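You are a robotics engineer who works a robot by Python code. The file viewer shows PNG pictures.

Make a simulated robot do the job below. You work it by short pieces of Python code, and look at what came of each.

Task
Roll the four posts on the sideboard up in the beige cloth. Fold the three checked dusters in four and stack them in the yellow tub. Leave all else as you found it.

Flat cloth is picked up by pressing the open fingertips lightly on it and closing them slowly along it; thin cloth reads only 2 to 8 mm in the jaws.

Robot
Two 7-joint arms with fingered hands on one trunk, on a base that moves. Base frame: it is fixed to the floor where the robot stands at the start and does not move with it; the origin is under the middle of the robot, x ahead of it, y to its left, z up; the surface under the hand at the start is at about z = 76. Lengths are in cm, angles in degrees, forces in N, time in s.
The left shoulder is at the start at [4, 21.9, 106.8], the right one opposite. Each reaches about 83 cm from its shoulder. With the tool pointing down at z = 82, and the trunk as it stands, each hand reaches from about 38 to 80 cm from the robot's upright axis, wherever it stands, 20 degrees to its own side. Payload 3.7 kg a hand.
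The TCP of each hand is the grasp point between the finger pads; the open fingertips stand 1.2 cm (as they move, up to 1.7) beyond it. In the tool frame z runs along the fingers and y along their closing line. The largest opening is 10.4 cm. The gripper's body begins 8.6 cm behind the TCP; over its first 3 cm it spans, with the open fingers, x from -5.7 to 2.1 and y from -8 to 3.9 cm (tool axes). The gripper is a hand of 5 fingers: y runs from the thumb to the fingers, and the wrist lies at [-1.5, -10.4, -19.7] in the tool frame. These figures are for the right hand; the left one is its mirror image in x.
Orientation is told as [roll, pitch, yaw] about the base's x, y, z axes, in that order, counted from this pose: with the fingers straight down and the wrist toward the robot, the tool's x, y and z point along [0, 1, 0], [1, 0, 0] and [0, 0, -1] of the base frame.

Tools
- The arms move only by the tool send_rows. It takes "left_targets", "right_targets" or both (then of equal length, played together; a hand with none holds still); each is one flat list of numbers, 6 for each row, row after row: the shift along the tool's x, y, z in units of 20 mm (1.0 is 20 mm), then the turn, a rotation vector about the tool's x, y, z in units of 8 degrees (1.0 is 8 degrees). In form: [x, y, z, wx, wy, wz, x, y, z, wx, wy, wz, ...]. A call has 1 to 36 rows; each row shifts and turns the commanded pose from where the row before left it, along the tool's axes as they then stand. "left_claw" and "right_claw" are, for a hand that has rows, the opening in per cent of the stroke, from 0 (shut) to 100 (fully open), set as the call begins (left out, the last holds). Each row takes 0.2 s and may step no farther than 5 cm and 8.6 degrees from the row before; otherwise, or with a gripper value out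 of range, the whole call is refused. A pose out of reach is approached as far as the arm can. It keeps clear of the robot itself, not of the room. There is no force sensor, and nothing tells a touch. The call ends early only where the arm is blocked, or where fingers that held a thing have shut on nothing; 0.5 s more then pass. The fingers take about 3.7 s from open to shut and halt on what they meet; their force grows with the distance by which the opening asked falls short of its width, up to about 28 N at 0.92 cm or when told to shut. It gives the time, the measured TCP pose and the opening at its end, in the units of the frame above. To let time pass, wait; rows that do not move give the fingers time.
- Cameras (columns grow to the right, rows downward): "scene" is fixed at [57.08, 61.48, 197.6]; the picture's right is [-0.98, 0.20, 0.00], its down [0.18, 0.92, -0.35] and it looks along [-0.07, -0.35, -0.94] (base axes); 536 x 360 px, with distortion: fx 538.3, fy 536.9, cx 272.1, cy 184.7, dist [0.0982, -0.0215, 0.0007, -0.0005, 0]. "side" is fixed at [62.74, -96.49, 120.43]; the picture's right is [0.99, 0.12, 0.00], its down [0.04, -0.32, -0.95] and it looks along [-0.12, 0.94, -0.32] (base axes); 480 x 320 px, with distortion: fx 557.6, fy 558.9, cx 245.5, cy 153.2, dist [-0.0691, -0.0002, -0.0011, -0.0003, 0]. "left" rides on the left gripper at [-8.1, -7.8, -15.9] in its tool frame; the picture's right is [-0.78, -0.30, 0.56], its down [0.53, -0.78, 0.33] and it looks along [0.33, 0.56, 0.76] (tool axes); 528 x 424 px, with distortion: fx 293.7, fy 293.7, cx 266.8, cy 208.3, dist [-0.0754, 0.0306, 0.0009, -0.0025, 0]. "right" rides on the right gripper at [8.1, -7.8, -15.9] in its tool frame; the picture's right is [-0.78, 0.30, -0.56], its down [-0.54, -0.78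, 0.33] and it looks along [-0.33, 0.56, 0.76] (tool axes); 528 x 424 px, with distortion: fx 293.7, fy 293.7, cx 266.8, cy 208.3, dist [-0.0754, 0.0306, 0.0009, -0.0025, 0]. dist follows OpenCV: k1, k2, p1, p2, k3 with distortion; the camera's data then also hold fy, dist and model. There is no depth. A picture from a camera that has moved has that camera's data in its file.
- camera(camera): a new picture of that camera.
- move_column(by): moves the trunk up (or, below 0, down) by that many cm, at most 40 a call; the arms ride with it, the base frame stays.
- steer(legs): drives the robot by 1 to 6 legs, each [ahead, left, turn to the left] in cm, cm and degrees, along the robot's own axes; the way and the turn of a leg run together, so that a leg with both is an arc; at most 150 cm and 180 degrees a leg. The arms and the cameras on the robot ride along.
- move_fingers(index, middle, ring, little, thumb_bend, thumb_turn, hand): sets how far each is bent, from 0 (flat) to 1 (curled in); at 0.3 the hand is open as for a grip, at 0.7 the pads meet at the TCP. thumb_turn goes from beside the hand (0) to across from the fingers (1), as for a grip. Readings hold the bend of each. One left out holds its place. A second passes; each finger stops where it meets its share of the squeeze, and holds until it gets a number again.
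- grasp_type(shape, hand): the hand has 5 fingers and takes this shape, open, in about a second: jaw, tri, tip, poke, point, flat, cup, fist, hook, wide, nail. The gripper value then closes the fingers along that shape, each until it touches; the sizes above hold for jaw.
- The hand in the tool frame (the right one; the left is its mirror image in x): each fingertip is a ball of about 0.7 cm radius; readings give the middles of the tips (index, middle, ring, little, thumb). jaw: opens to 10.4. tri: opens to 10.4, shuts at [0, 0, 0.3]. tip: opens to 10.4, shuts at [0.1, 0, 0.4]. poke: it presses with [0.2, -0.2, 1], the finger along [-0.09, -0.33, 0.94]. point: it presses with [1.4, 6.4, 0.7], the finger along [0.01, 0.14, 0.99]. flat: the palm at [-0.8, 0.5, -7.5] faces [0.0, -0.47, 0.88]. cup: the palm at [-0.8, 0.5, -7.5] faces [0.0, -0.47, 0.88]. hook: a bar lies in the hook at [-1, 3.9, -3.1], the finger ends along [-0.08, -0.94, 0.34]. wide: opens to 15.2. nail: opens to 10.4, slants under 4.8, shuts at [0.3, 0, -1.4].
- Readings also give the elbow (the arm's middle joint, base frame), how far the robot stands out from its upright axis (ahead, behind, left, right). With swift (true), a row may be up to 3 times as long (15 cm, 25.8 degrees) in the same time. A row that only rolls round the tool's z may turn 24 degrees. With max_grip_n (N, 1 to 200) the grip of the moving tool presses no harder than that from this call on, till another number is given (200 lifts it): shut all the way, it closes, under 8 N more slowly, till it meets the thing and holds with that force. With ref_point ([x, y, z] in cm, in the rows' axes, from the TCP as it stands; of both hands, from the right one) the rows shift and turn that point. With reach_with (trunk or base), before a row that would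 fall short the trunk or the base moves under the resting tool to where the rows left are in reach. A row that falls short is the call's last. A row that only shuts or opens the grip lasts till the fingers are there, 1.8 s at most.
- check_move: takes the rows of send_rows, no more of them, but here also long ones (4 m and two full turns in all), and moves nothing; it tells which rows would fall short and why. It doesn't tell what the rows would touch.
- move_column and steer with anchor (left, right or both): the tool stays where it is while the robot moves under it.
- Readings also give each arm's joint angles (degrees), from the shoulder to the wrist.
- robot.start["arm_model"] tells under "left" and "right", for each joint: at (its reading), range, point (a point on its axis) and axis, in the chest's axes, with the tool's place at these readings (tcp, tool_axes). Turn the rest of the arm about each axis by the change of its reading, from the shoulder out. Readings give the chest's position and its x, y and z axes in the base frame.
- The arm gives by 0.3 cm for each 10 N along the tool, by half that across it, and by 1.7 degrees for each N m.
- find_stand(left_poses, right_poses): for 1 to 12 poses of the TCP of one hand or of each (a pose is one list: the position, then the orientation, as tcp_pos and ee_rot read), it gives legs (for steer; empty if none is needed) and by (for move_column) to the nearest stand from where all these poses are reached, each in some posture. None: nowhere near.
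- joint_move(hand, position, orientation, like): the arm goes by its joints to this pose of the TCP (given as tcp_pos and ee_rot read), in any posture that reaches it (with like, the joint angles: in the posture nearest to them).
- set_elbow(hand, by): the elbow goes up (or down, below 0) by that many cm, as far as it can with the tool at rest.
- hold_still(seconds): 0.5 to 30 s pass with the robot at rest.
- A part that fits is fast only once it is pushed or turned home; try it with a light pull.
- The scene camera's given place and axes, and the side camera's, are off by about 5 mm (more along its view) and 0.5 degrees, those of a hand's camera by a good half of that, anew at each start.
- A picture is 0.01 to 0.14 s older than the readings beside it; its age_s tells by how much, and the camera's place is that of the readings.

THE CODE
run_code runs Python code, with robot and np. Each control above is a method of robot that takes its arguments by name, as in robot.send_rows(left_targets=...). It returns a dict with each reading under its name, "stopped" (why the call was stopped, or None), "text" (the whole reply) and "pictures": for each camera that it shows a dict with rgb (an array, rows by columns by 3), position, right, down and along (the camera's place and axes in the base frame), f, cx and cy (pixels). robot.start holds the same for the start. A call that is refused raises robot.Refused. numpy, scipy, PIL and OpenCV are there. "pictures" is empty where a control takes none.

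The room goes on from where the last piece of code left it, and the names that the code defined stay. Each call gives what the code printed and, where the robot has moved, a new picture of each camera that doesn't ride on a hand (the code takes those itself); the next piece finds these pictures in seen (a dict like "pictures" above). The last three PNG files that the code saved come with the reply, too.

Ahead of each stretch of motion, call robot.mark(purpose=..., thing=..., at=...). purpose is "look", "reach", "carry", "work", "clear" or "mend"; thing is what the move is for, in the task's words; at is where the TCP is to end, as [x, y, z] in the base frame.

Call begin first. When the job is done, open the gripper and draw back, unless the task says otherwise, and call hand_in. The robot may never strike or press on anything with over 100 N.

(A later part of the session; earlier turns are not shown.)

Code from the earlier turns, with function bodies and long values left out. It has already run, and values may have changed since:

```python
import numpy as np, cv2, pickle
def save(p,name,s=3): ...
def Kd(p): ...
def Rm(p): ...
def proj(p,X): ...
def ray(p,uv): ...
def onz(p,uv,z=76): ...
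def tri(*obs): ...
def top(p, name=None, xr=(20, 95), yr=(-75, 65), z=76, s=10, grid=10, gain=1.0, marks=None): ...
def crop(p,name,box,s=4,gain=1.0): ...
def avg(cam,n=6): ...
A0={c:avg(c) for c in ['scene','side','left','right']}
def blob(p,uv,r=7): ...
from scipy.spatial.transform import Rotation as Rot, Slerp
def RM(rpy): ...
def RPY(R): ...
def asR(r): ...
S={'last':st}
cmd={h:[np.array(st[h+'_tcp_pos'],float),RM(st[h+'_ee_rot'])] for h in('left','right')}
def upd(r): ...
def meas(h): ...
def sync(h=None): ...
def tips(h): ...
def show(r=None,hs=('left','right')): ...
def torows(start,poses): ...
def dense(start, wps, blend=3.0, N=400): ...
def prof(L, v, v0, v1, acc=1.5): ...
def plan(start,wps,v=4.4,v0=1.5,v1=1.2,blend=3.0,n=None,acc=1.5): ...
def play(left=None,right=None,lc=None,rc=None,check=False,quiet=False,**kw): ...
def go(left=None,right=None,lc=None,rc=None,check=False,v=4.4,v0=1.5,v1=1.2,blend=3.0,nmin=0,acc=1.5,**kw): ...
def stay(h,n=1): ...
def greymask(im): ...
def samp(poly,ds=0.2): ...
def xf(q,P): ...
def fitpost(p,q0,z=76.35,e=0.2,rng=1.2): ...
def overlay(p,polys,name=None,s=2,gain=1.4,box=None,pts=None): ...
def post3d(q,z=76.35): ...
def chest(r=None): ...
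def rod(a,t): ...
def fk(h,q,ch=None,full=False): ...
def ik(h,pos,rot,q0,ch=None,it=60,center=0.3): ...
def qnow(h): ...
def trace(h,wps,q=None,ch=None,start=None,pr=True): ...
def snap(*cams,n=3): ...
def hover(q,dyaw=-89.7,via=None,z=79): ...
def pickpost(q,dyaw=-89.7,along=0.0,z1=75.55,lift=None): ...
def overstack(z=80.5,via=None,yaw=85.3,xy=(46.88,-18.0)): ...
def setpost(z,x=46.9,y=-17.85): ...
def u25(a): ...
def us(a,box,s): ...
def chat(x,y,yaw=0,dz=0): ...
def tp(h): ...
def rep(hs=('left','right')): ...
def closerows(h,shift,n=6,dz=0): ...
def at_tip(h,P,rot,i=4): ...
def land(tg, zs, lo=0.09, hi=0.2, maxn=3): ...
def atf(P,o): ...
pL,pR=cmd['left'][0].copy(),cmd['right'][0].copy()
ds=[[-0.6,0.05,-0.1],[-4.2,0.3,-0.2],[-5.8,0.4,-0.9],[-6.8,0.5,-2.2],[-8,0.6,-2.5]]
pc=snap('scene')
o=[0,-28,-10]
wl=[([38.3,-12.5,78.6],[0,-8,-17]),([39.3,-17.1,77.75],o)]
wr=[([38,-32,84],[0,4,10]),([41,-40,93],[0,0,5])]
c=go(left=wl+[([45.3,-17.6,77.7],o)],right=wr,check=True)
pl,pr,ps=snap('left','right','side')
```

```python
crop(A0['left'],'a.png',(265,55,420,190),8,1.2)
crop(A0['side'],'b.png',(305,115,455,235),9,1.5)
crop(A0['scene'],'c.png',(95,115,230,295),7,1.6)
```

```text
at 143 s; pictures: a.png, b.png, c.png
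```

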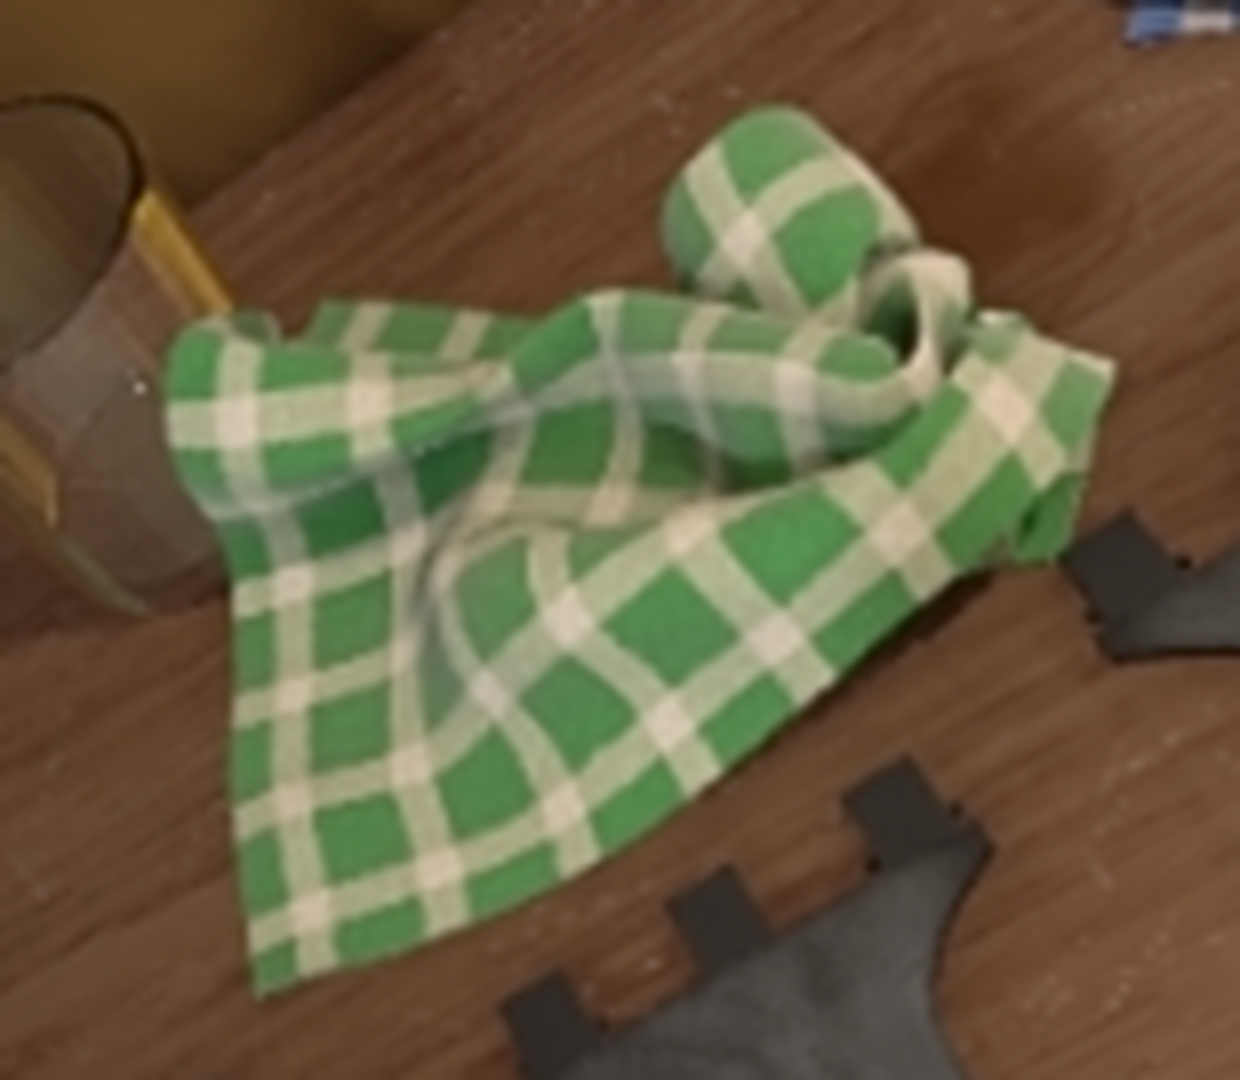

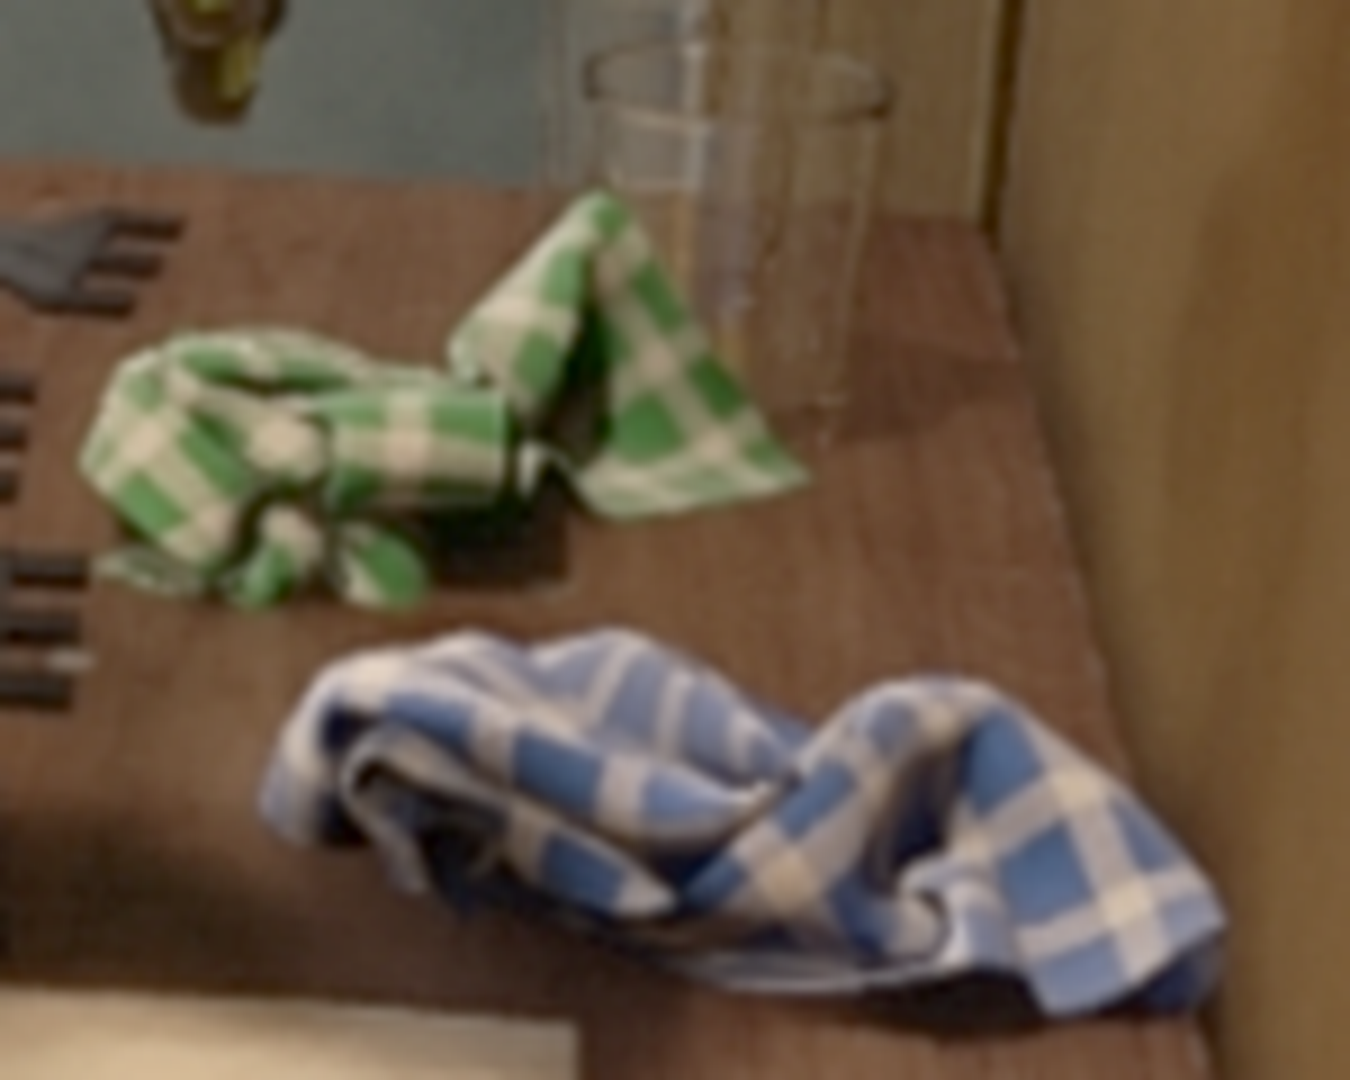

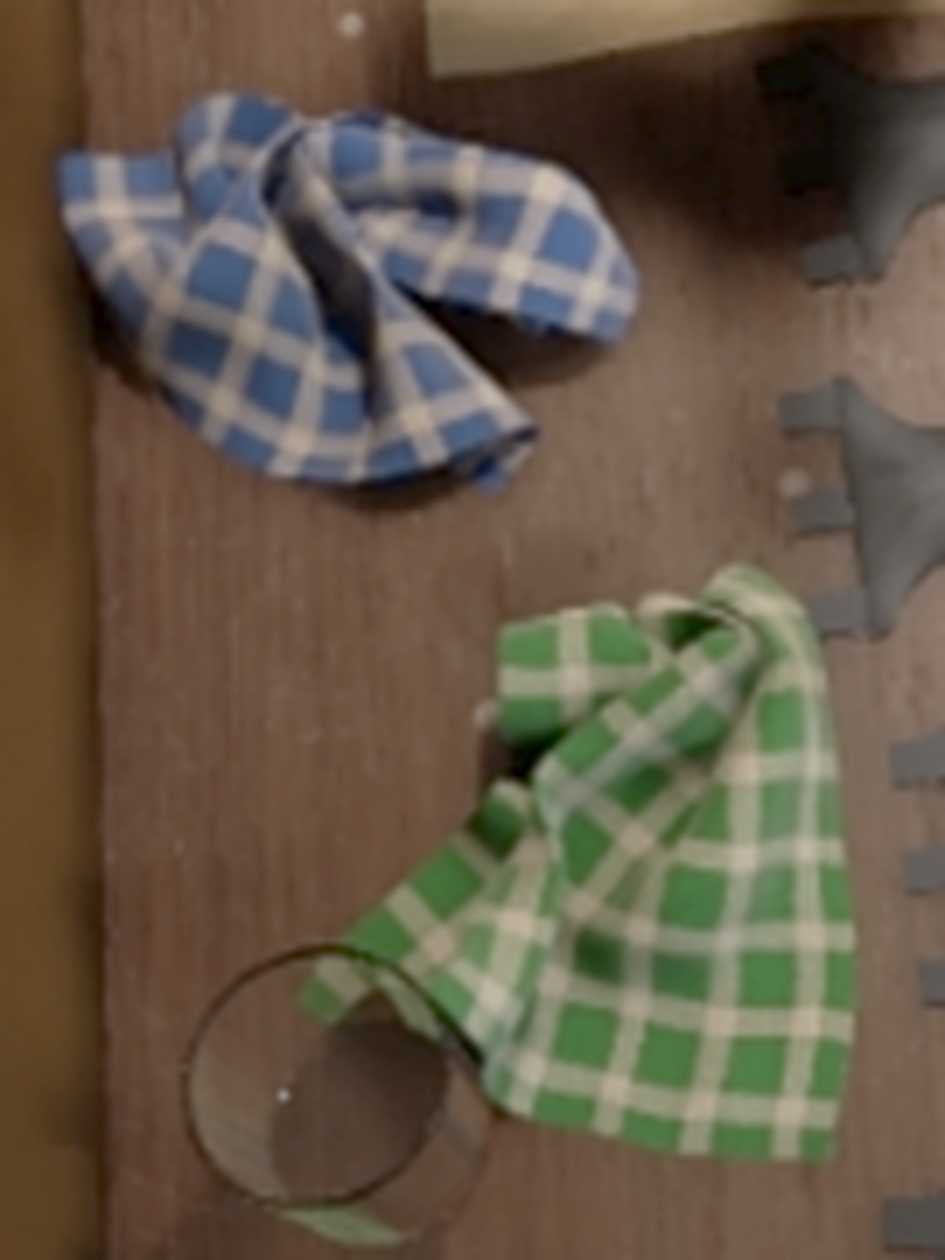

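```python
robot.mark(purpose='clear',thing='beige cloth',at=[48,-2,91])
w=[([44.3,-17.5,79.6],[0,-27,-10]),([43,-14,86],[0,-18,-15]),([52,1,91],[0,-5,-35])]
c=go(left=w,check=True)
r=go(left=w,v0=0.8,blend=2.5)
pc,ps,pr=snap('scene','side','right')
top(pc,'a.png',xr=(35,62),yr=(-40,5),s=25,z=77.5,grid=0,gain=1.2)
overlay(pr,[],'b.png',3,gain=1.0,box=(0,0,330,300))
ROLL=(pc,ps,pr)
robot.mark(purpose='reach',thing='green duster',at=[67.5,34.5,77.5])
r=upd(robot.steer(legs=[[0,32,0]])); sync(); show()
pl=snap('left'); overlay(pl,[],'c.png',2.5,gain=1.2)
```

```text
every row is in reach
left fingertips at the last pose, as now bent (base frame): [[51.7, -0.1, 90.6], [52.4, 1.8, 90.8], [52.4, 3.5, 97.4], [53.0, 4.6, 97.9], [51.9, 0.9, 90.9]]
t 145.5 stopped None base [-1.66, -14.98, -3.8] chest z 106.58
  left [51.92, 0.88, 90.99] [0.2, -5.3, -34.9] gap 0.0 err [-0.08 -0.12 -0.01] q [92.2, 58.3, -86.9, 107.8, 77.1, -54.6, 23.0] elb [23.6, 31.42, 107.5]
t 148.1 stopped None base [0.24, 16.29, -4.3] chest z 106.57
  left [54.37, 31.62, 90.99] [0.1, -5.3, -35.5] gap 0.0 err [0. 0. 0.] q [92.2, 58.3, -86.9, 107.8, 77.1, -54.6, 23.0] elb [26.39, 62.32, 107.5]
  right [42.94, -9.05, 92.92] [0.1, 0.0, 4.4] gap 4.7 err [0. 0. 0.] q [77.4, 62.8, -61.9, 126.7, -114.0, 84.0, -128.4] elb [16.31, -34.29, 104.0]
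at 148 s; pictures: scene, side, a.png, b.png, c.png
```

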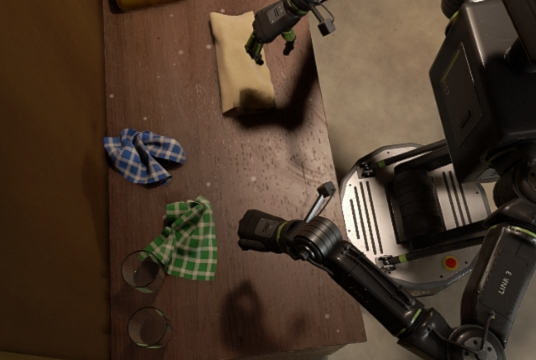

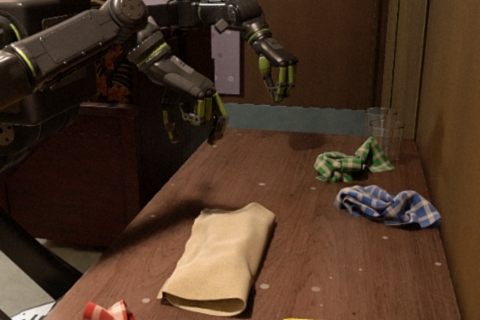

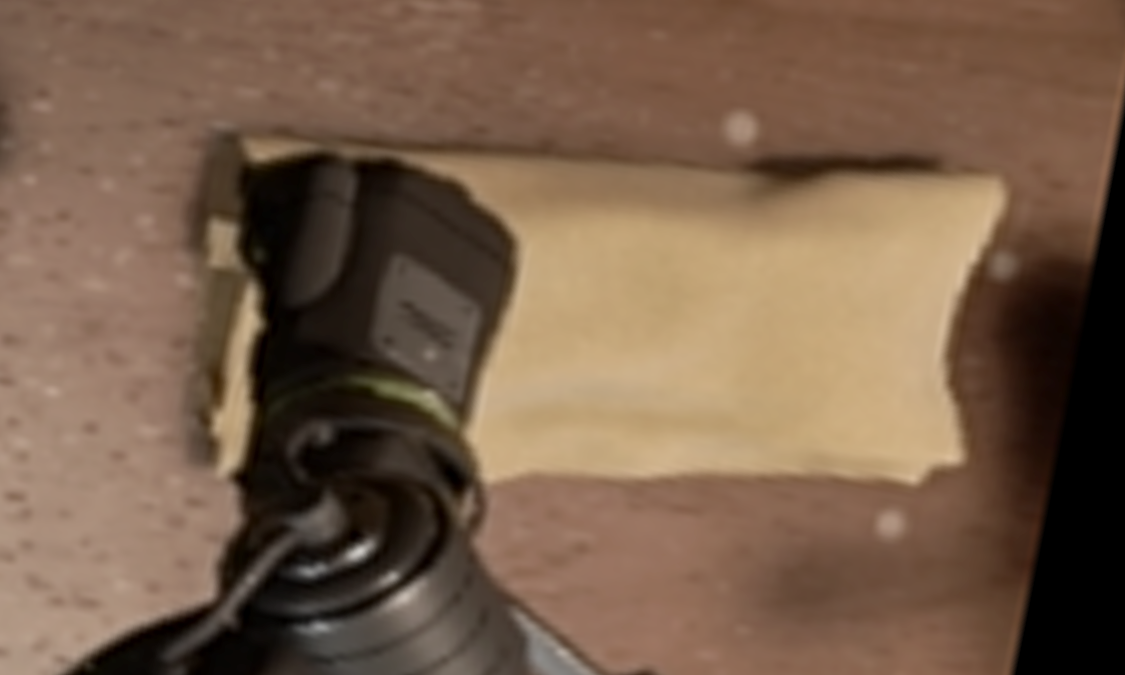

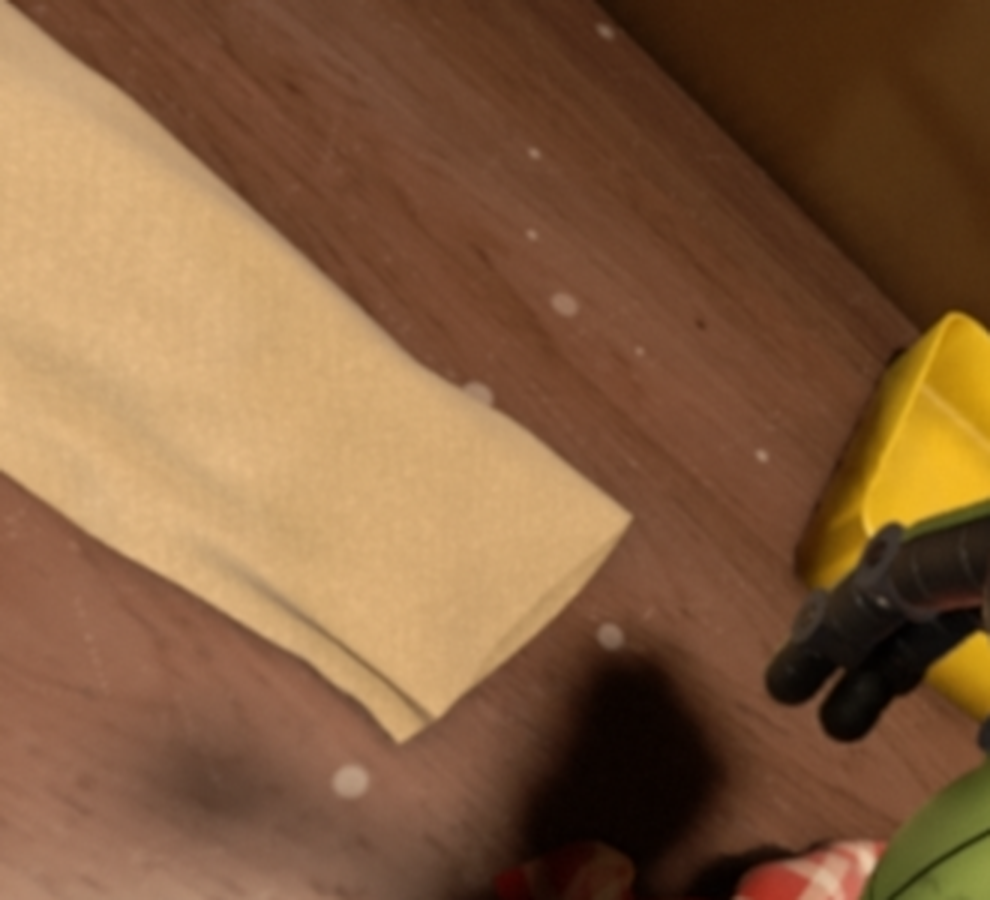

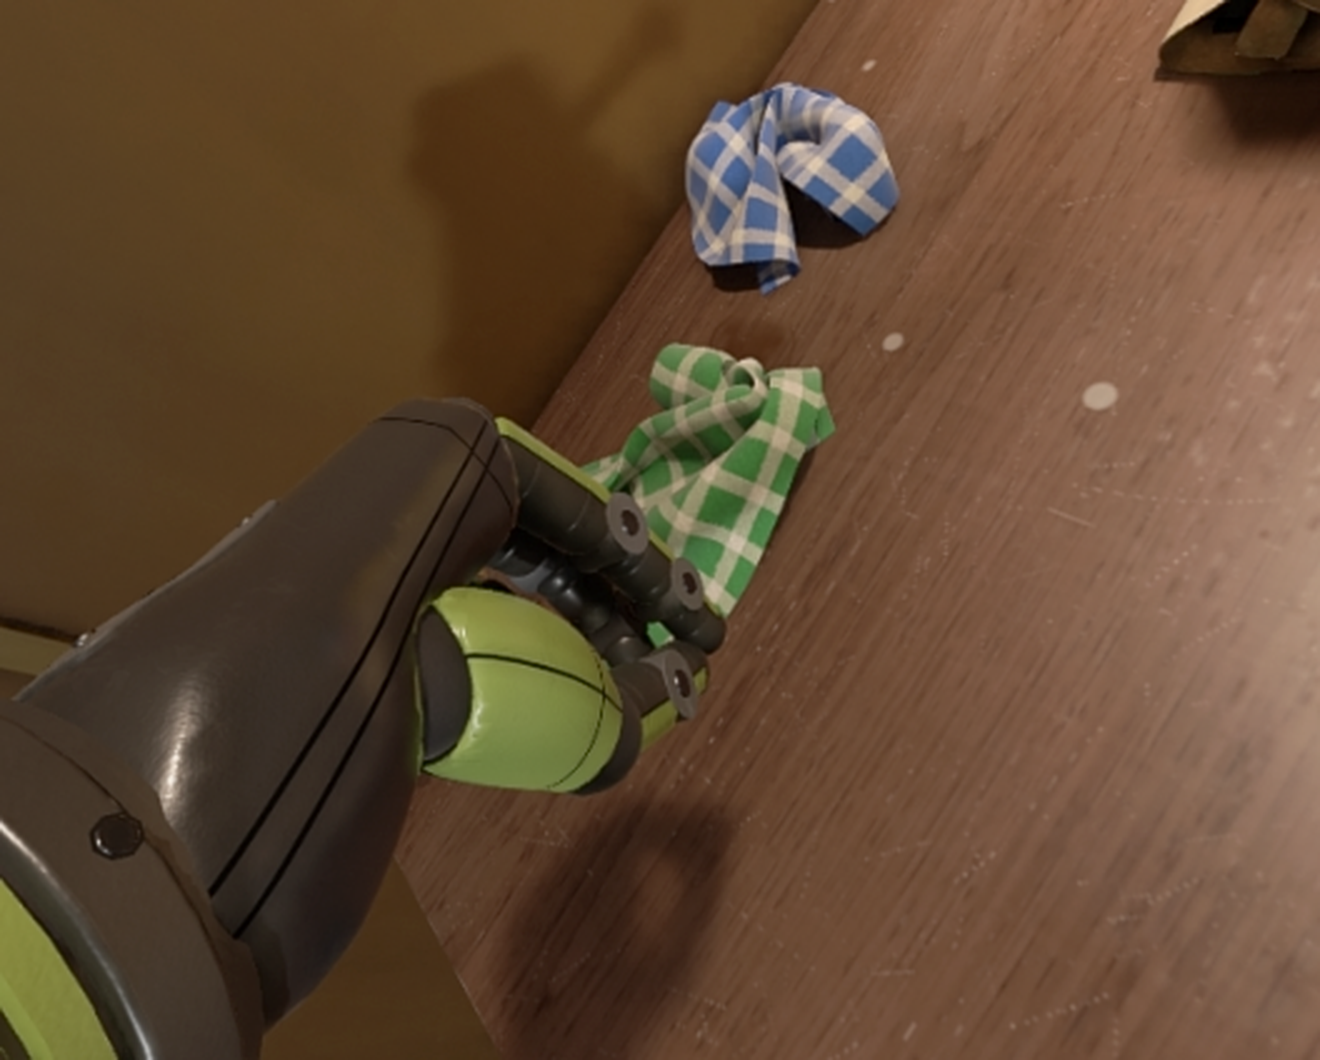

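```python
CAL={'left':(-2.0,0.8),'right':(-0.5,5.1)}
_avg=avg
def avg(cam,n=3):
    p=_avg(cam,n)
    if cam in CAL: p['cx']+=CAL[cam][0]; p['cy']+=CAL[cam][1]
    return p
yaw=-48; d=np.array([np.cos(np.radians(yaw)),np.sin(np.radians(yaw))])
A=np.array([66.5,36.5]); xy=A+d*2.0
r=go(left=[([62,34,86],[0,-3,-44]),(np.r_[xy,80.2],[0,-1,yaw])],lc=38,v1=0.8,blend=4); rep(['left'])
pl,ps=snap('left','side')
top(pl,'a.png',xr=(58,82),yr=(14,44),s=32,z=76.3,grid=2,gain=1.1,marks=tp('left'))
overlay(pl,[],'b.png',2.5,gain=1.2)
```

```text
t 150.0 stopped None base [0.24, 16.29, -4.3] chest z 106.54
  left [67.81, 34.97, 80.17] [0.0, -1.0, -47.7] gap 4.01 err [-0.03 -0.04 -0.03] q [79.0, 36.3, -81.0, 54.1, 100.9, -53.2, -32.9] elb [33.59, 53.01, 101.79]
    left tips [[-0.82, 2.63, 0.36], [0.83, 2.75, 0.44], [-0.05, -2.82, 0.34]] world z [79.86 79.78 79.78]
at 150 s; pictures: scene, side, a.png, b.png
```

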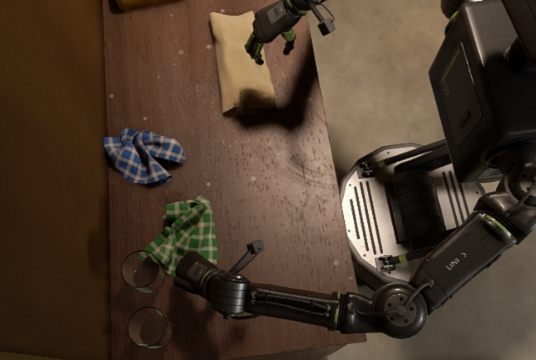

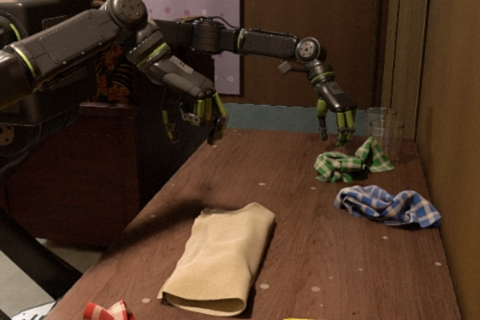

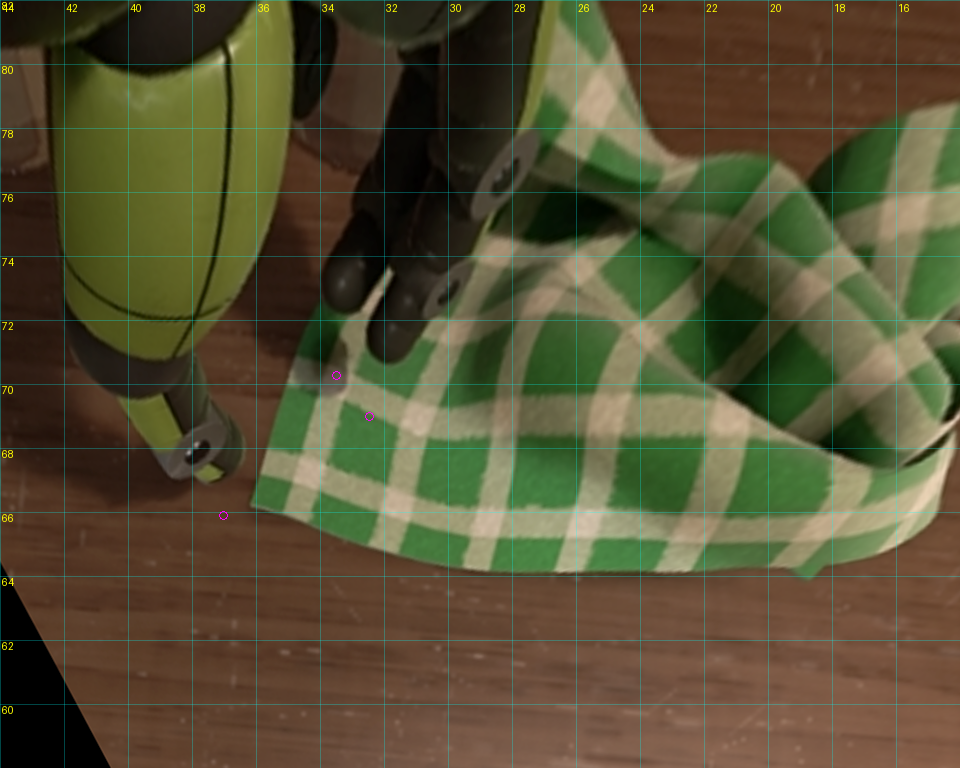

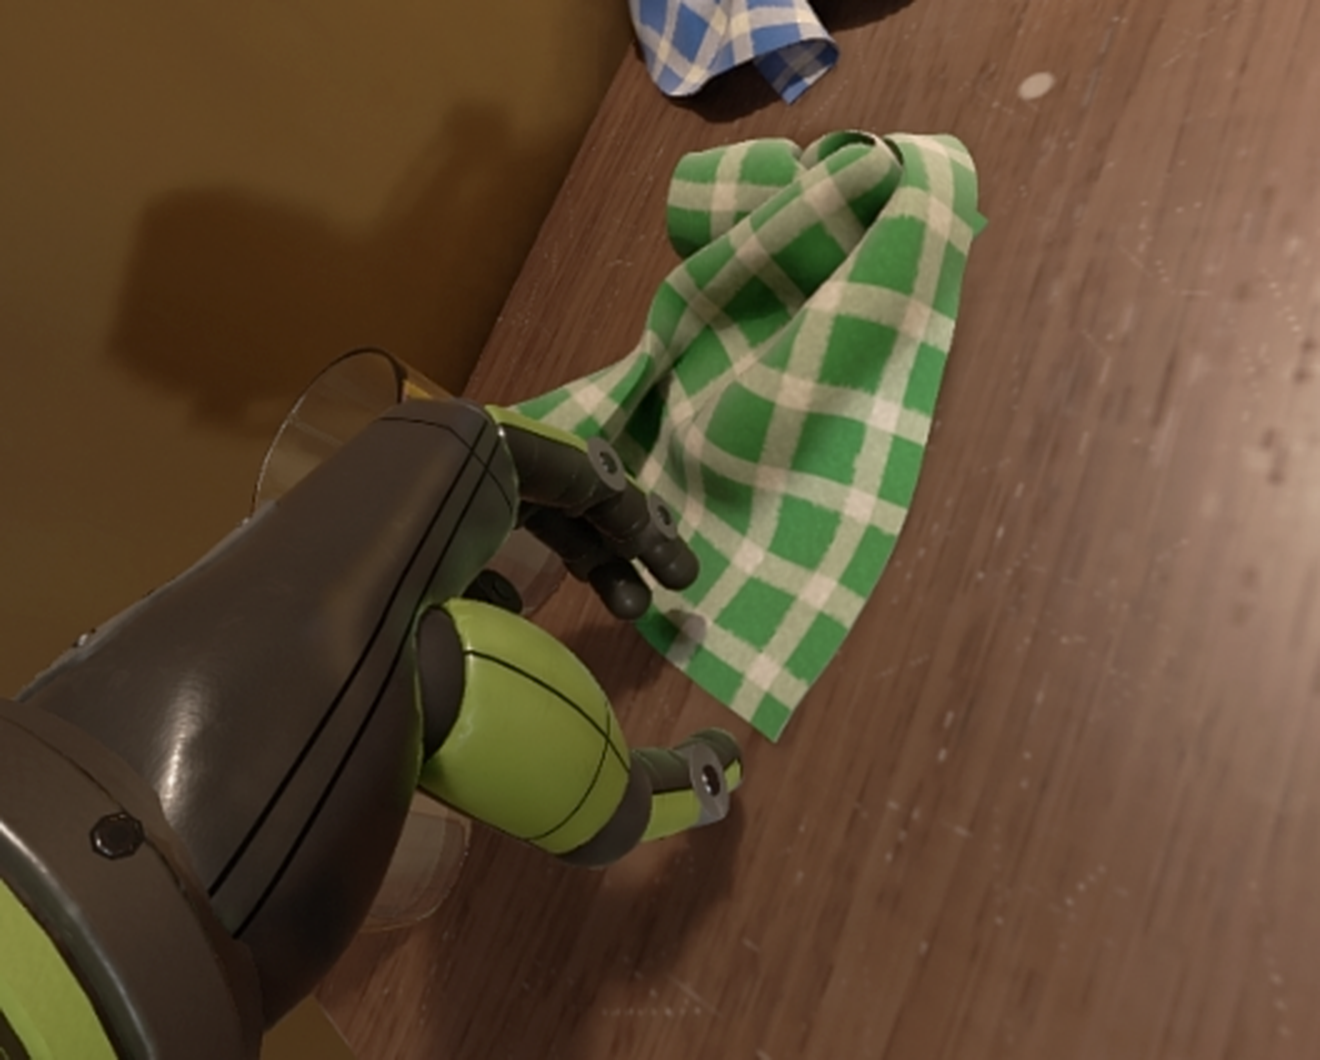

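```python
import inspect
rep(['left','right'])
```

```text
    left tips [[-0.82, 2.63, 0.36], [0.83, 2.75, 0.44], [-0.05, -2.82, 0.34]] world z [79.86 79.78 79.78]
    right tips [[0.9, 3.12, 0.42], [-0.83, 3.02, 0.38], [-0.03, -3.18, 0.33]] world z [92.52 92.55 92.59]
at 150 s; pictures: none, as the robot has not moved
```

```python
pl,ps,pd=snap('left','scene','side')
overlay(pl,[],'l.png',2,1.3,pts=tp('left'))
top(ps,'t.png',xr=(25,95),yr=(-75,60),s=9,gain=1.3)
crop(pd,'s.png',(0,0,480,320),2.5,1.2)
print(S['last']['text'])
```

```text
time_s: 150.0
left_tcp_pos: [67.81, 34.97, 80.17]
left_ee_rot: [0.0, -1.0, -47.7]
left_finger_gap: 4.01
left_shape: tri
left_bend: [0.55, 0.55, 0.95, 0.96, 0.53, 1.0]
left_fingertips: [[-0.82, 2.63, 0.36], [0.83, 2.75, 0.44], [2.49, -0.69, -5.54], [3.58, -0.79, -6.28], [-0.05, -2.82, 0.34]]
left_joint angles: [79.0, 36.3, -81.0, 54.1, 100.9, -53.2, -32.9]
left_elbow: [33.59, 53.01, 101.79]
right_tcp_pos: [42.94, -9.13, 92.93]
right_ee_rot: [0.1, -0.1, 4.4]
right_finger_gap: 4.7
right_shape: tri
right_bend: [0.52, 0.52, 0.95, 0.96, 0.52, 1.0]
right_fingertips: [[0.9, 3.12, 0.42], [-0.83, 3.02, 0.38], [-2.49, -0.72, -5.6], [-3.55, -0.8, -6.18], [-0.03, -3.18, 0.33]]
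right_joint angles: [77.5, 62.9, -61.9, 126.9, -114.0, 84.0, -128.3]
right_elbow: [16.3, -34.41, 104.1]
left joints allow a turn about the tool's z of: [20.0, -130.0]
trunk travel left (down, up): [-30.3, 16.8]
robot x, y, heading: [0.24, 16.29, -4.3]
stands out: [72.0, 40.0, 46.0, 56.0]
chest position: [0.55, 16.34, 106.54]
chest axes: [[0.9969, -0.0782, -0.002], [0.0782, 0.9969, 0.0002], [0.002, -0.0003, 1.0]]
at 150 s; pictures: l.png, t.png, s.png
```

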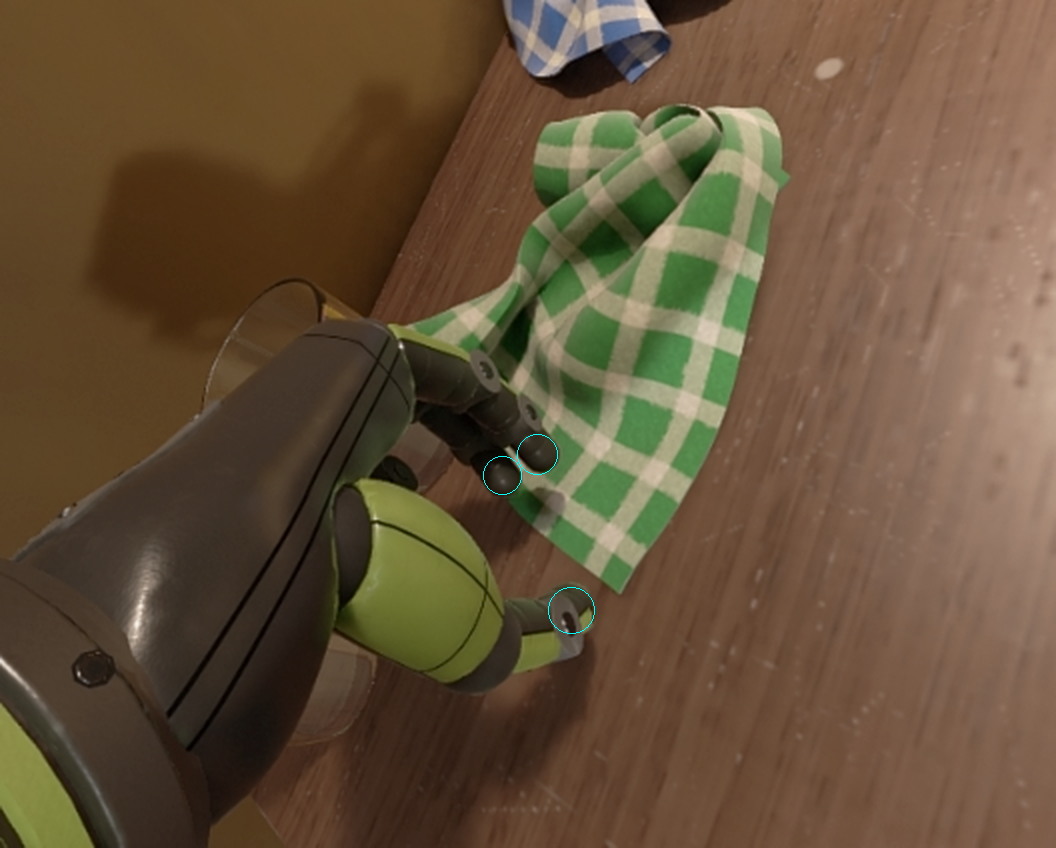

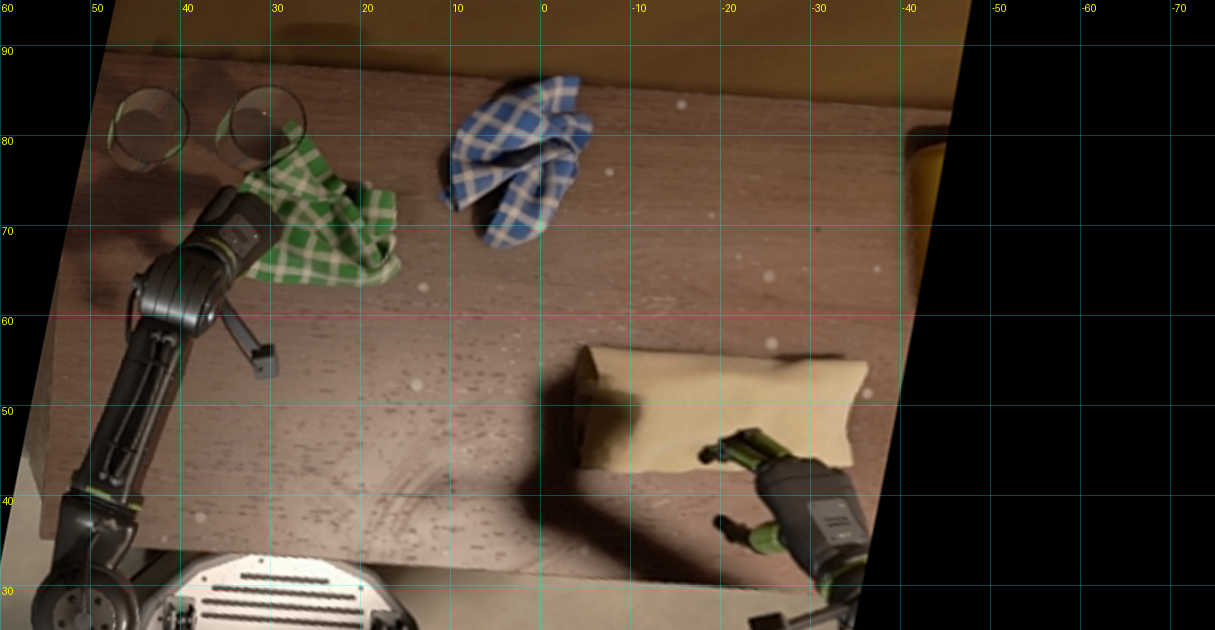

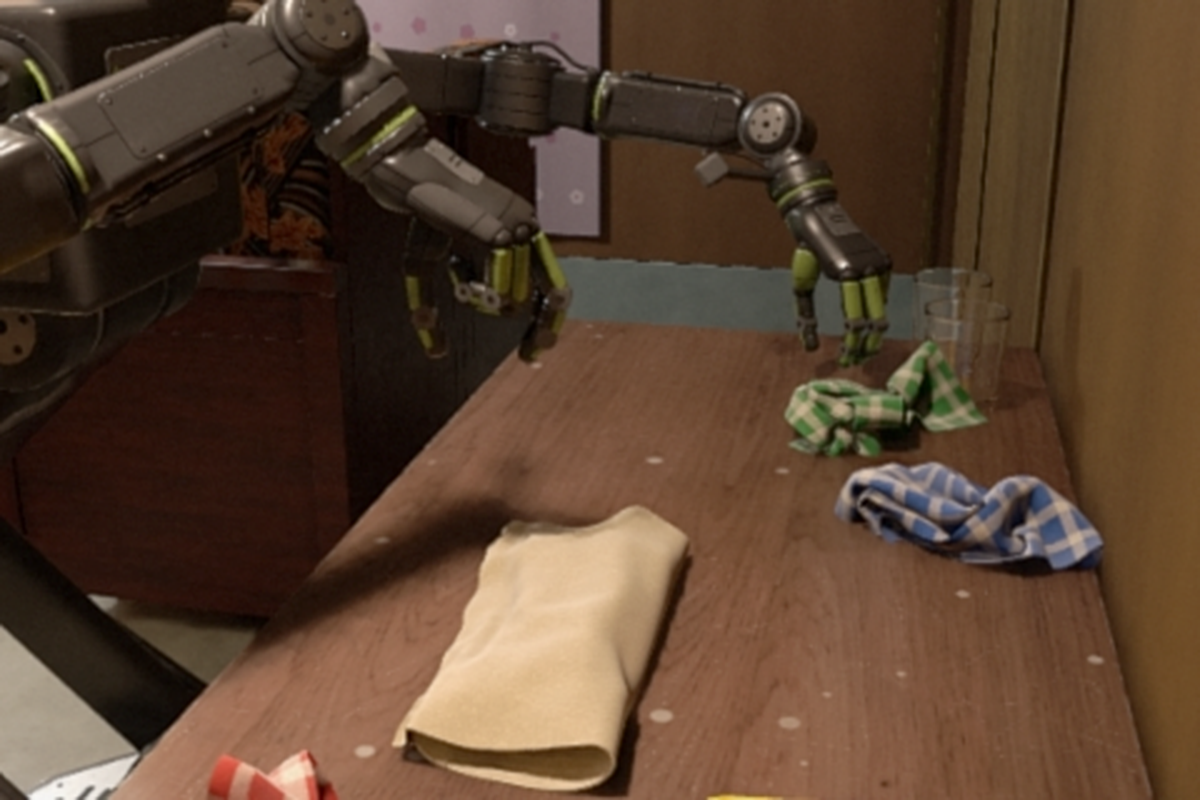

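```python
robot.mark(purpose='reach',thing='green duster',at=[67.6,34.4,77.4])
R=cmd['left'][1]
land({'left':(np.array([67.65,34.4]),R)},{'left':77.45})
play(left=closerows('left',1.5,7,0.08),lc=0,max_grip_n=15)
rep(['left'])
robot.mark(purpose='work',thing='green duster',at=[66.5,32,82])
p=cmd['left'][0]
go(left=[(p+[0,0,1.2],),(p+[-1.5,-1.2,4.5],)],v=1.8,v0=0.7,v1=0.8,blend=1)
pl=snap('left'); overlay(pl,[],'l.png',2,1.3,pts=tp('left')); rep(['left'])
```

```text
left z 77.46 preload 0.04 tips z [77.15 77.07 77.07]
left z 77.43 preload 0.21 tips z [77.12 77.04 77.04]
left z 77.42 preload 0.11 tips z [77.11 77.03 77.03]
t 153.5 stopped None base [0.24, 16.29, -4.3] chest z 106.49
  left [68.66, 33.19, 77.45] [0.0, -0.9, -48.2] gap 0.0 err [ 0.01 -0.1   0.03] q [77.4, 31.7, -82.2, 48.3, 102.7, -50.9, -36.1] elb [34.52, 50.71, 100.68]
    left tips [[-0.82, 0.23, 0.41], [0.89, 0.2, 0.39], [0.07, -1.26, 0.3]] world z [77.04 77.06 77.13]
t 154.8 stopped None base [0.24, 16.29, -4.3] chest z 106.49
  left [67.18, 32.08, 81.89] [0.0, -0.9, -48.1] gap 0.0 err [ 0.03 -0.01 -0.03] q [81.5, 35.7, -83.0, 58.6, 99.0, -53.1, -26.7] elb [33.89, 52.72, 102.81]
    left tips [[-0.78, 0.12, 0.39], [0.99, -0.54, 0.16], [0.02, -0.26, 0.11]] world z [81.5  81.72 81.78]
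at 155 s; pictures: scene, side, l.png
```

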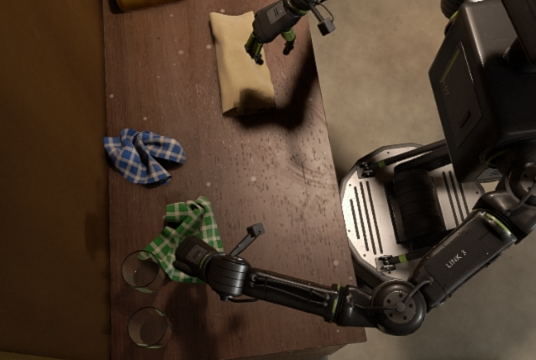

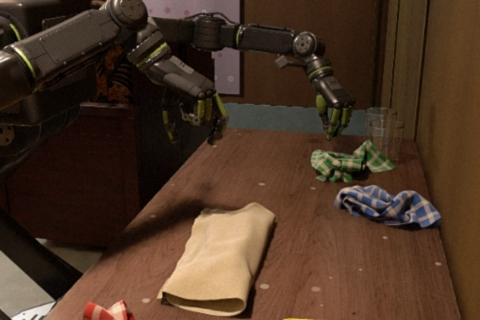

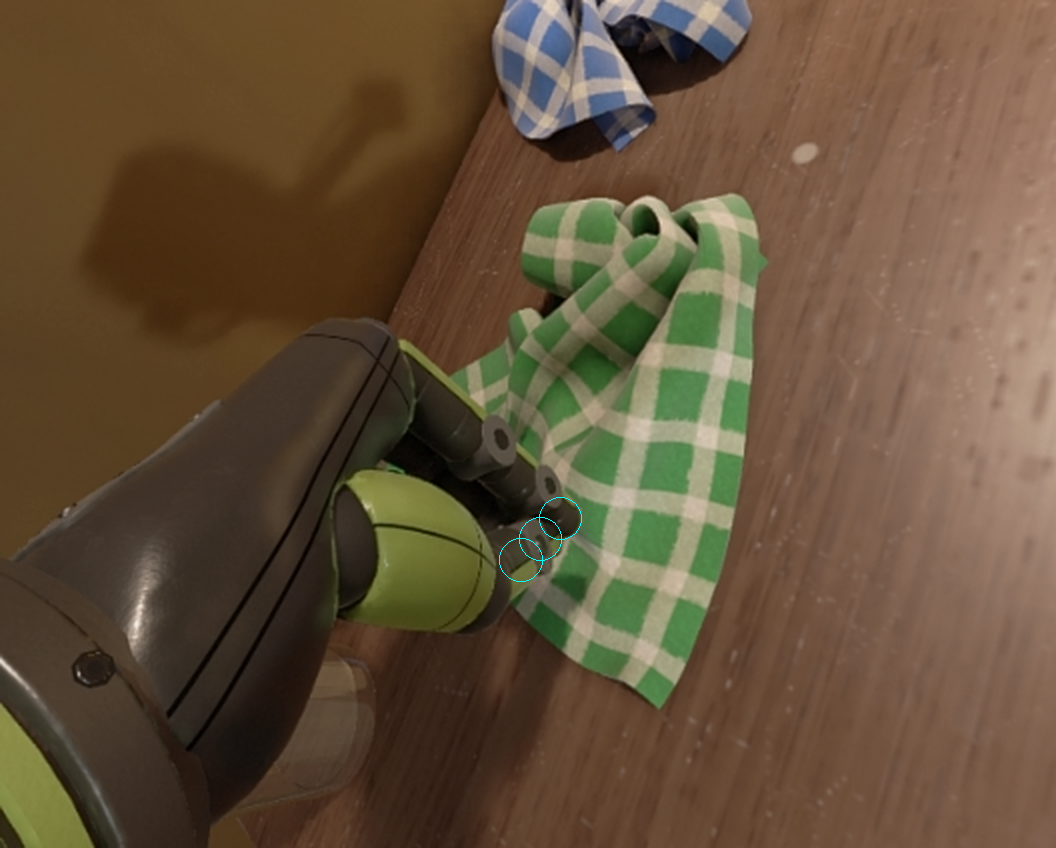

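```python
for uv in [(662,707),(620,680),(570,655),(513,605),(700,625),(735,520)]:
    print(uv, onz(pl,us(uv,(0,0),2),76.35).round(2))
top(pl,'t.png',xr=(58,84),yr=(12,44),z=76.35,s=32,grid=2,gain=1.3)
crop(pl,'c.png',(230,240,400,380),6,1.3)
```

```text
(662, 707) [63.65 36.57 76.35]
(620, 680) [65.46 36.3  76.35]
(570, 655) [67.8  36.2  76.35]
(513, 605) [71.19 35.26 76.35]
(700, 625) [63.07 33.46 76.35]
(735, 520) [62.77 29.51 76.35]
at 155 s; pictures: t.png, c.png
```

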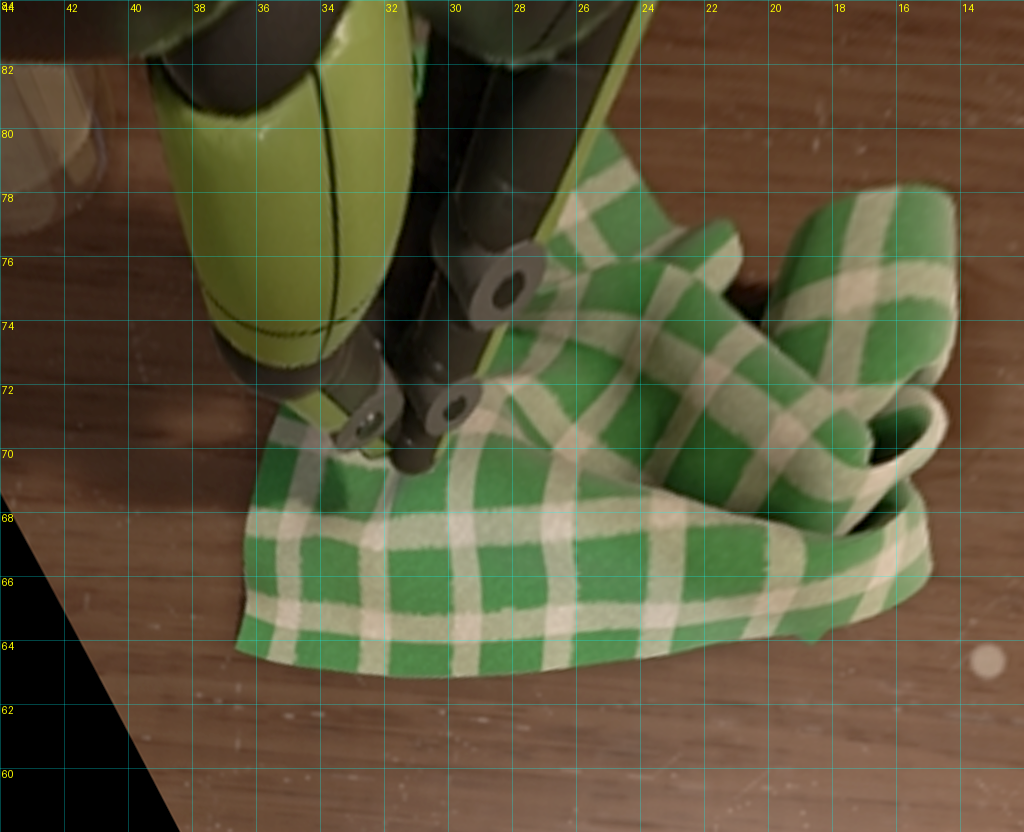

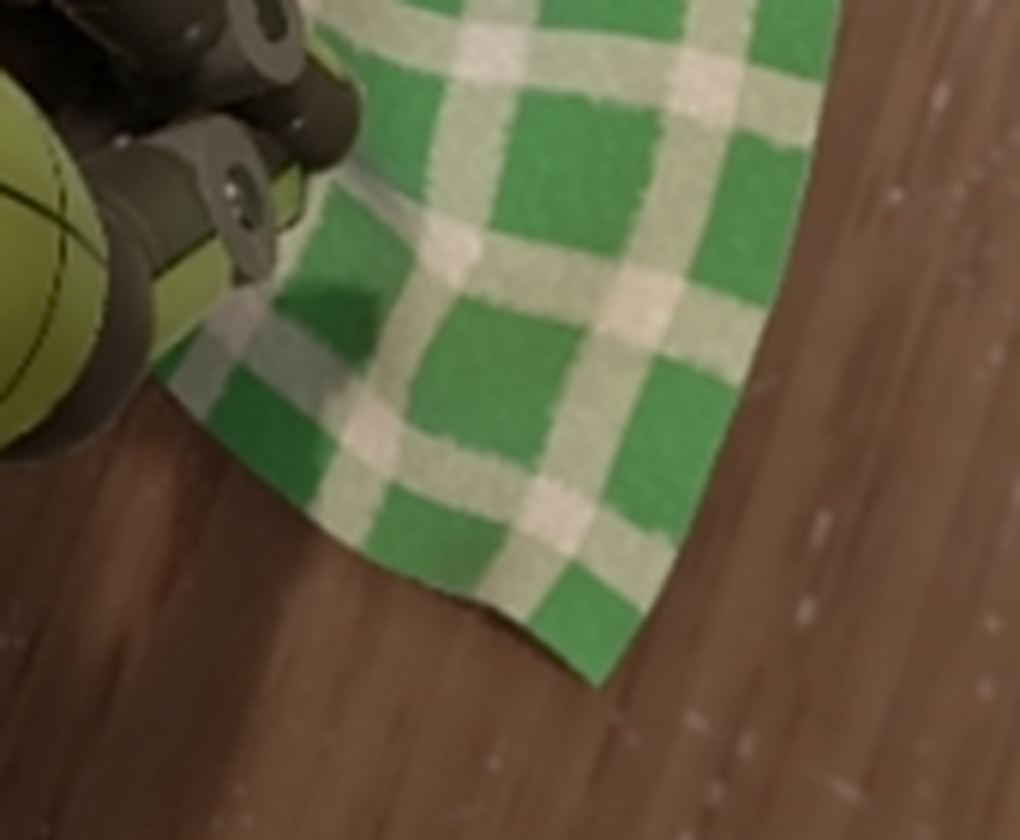

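```python
robot.mark(purpose='mend',thing='green duster',at=[65.2,34.85,77.35])
def tilt(R,deg): return asR(R)@Rot.from_euler('x',deg,degrees=True).as_matrix()
R0=RM([0,0,-48])
for d in(-2,2):
    R=tilt(R0,d); t=np.array([[-0.82, 2.63, 0.36], [0.83, 2.75, 0.44], [-0.05, -2.82, 0.34]])@R.T; print(d,t[:,2].round(2),RPY(R))
R=tilt(R0,-2.6); print((np.array([[-0.82, 2.63, 0.36], [0.83, 2.75, 0.44], [-0.05, -2.82, 0.34]])@R.T).round(2))
```

```text
-2 [-0.27 -0.34 -0.44] [-1.48655996 -1.3381111   0.01736065]
2 [-0.45 -0.54 -0.24] [1.48655996 1.3381111  0.01736065]
[[ 1.16 -2.51 -0.24]
 [ 2.47 -1.5  -0.31]
 [-1.91  2.05 -0.47]]
at 155 s; pictures: none, as the robot has not moved
```

```python
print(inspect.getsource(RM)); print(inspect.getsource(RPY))
R0=np.array([[0,1,0],[1,0,0],[0,0,-1.]]).T
print(RPY(cmd['left'][1]), RPY(tilt([0,0,-48],-2.6)), meas('left'))
import types
used=set()
for k,v in list(globals().items()):
    if isinstance(v,types.FunctionType) and v.__globals__ is globals():
        def names(c):
            s=set(c.co_names)
            for x in c.co_consts:
                if isinstance(x,types.CodeType): s|=names(x)
            return s
        used|=names(v.__code__)
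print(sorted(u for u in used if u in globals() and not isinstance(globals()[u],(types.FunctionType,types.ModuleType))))
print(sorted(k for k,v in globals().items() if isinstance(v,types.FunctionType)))
```

```text
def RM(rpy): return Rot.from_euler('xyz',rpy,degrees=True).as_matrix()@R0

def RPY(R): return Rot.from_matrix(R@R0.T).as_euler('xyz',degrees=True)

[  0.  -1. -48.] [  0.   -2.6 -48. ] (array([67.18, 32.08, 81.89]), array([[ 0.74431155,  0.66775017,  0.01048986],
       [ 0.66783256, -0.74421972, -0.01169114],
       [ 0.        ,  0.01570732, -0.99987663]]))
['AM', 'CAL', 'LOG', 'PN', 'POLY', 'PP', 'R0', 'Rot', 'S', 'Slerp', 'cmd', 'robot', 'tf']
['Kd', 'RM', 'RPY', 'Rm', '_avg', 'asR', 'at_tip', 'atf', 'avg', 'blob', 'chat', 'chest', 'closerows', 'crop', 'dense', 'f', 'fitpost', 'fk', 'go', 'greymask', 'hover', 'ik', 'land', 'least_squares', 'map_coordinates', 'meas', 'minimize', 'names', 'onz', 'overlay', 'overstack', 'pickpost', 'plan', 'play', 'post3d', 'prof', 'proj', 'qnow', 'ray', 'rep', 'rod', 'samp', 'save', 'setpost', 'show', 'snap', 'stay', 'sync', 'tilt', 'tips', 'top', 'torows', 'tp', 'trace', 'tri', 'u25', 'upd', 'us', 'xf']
at 155 s; pictures: none, as the robot has not moved
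```

```python
Rg=RM([0,-2.8,-48])
go(left=[([65.3,34.75,79.2],Rg)],lc=38,v=1.3,v0=0.6,v1=0.8,nmin=7)
land({'left':(np.array([65.25,34.85]),Rg)},{'left':77.25},lo=0.1,hi=0.3)
rep(['left'])
pl=snap('left'); overlay(pl,[],'l.png',5,1.3,box=(200,220,400,380),pts=tp('left')); print(tips('left')[[0,1,4]].round(2))
```

```text
t 156.8 stopped None base [0.24, 16.29, -4.3] chest z 106.52
  left [65.32, 34.73, 79.22] [0.3, -2.8, -48.2] gap 4.03 err [ 0.02 -0.02  0.02] q [77.9, 42.3, -83.7, 65.3, 100.2, -47.8, -28.4] elb [31.79, 55.82, 101.6]
left z 77.52 preload 0.25 tips z [77.25 77.37 77.1 ]
    left tips [[-0.87, 2.67, 0.4], [0.89, 2.7, 0.29], [0.06, -2.8, 0.28]] world z [77.25 77.37 77.1 ]
[[66.36 32.25 77.25]
 [67.69 33.4  77.37]
 [63.41 36.95 77.1 ]]
at 158 s; pictures: scene, side, l.png
```

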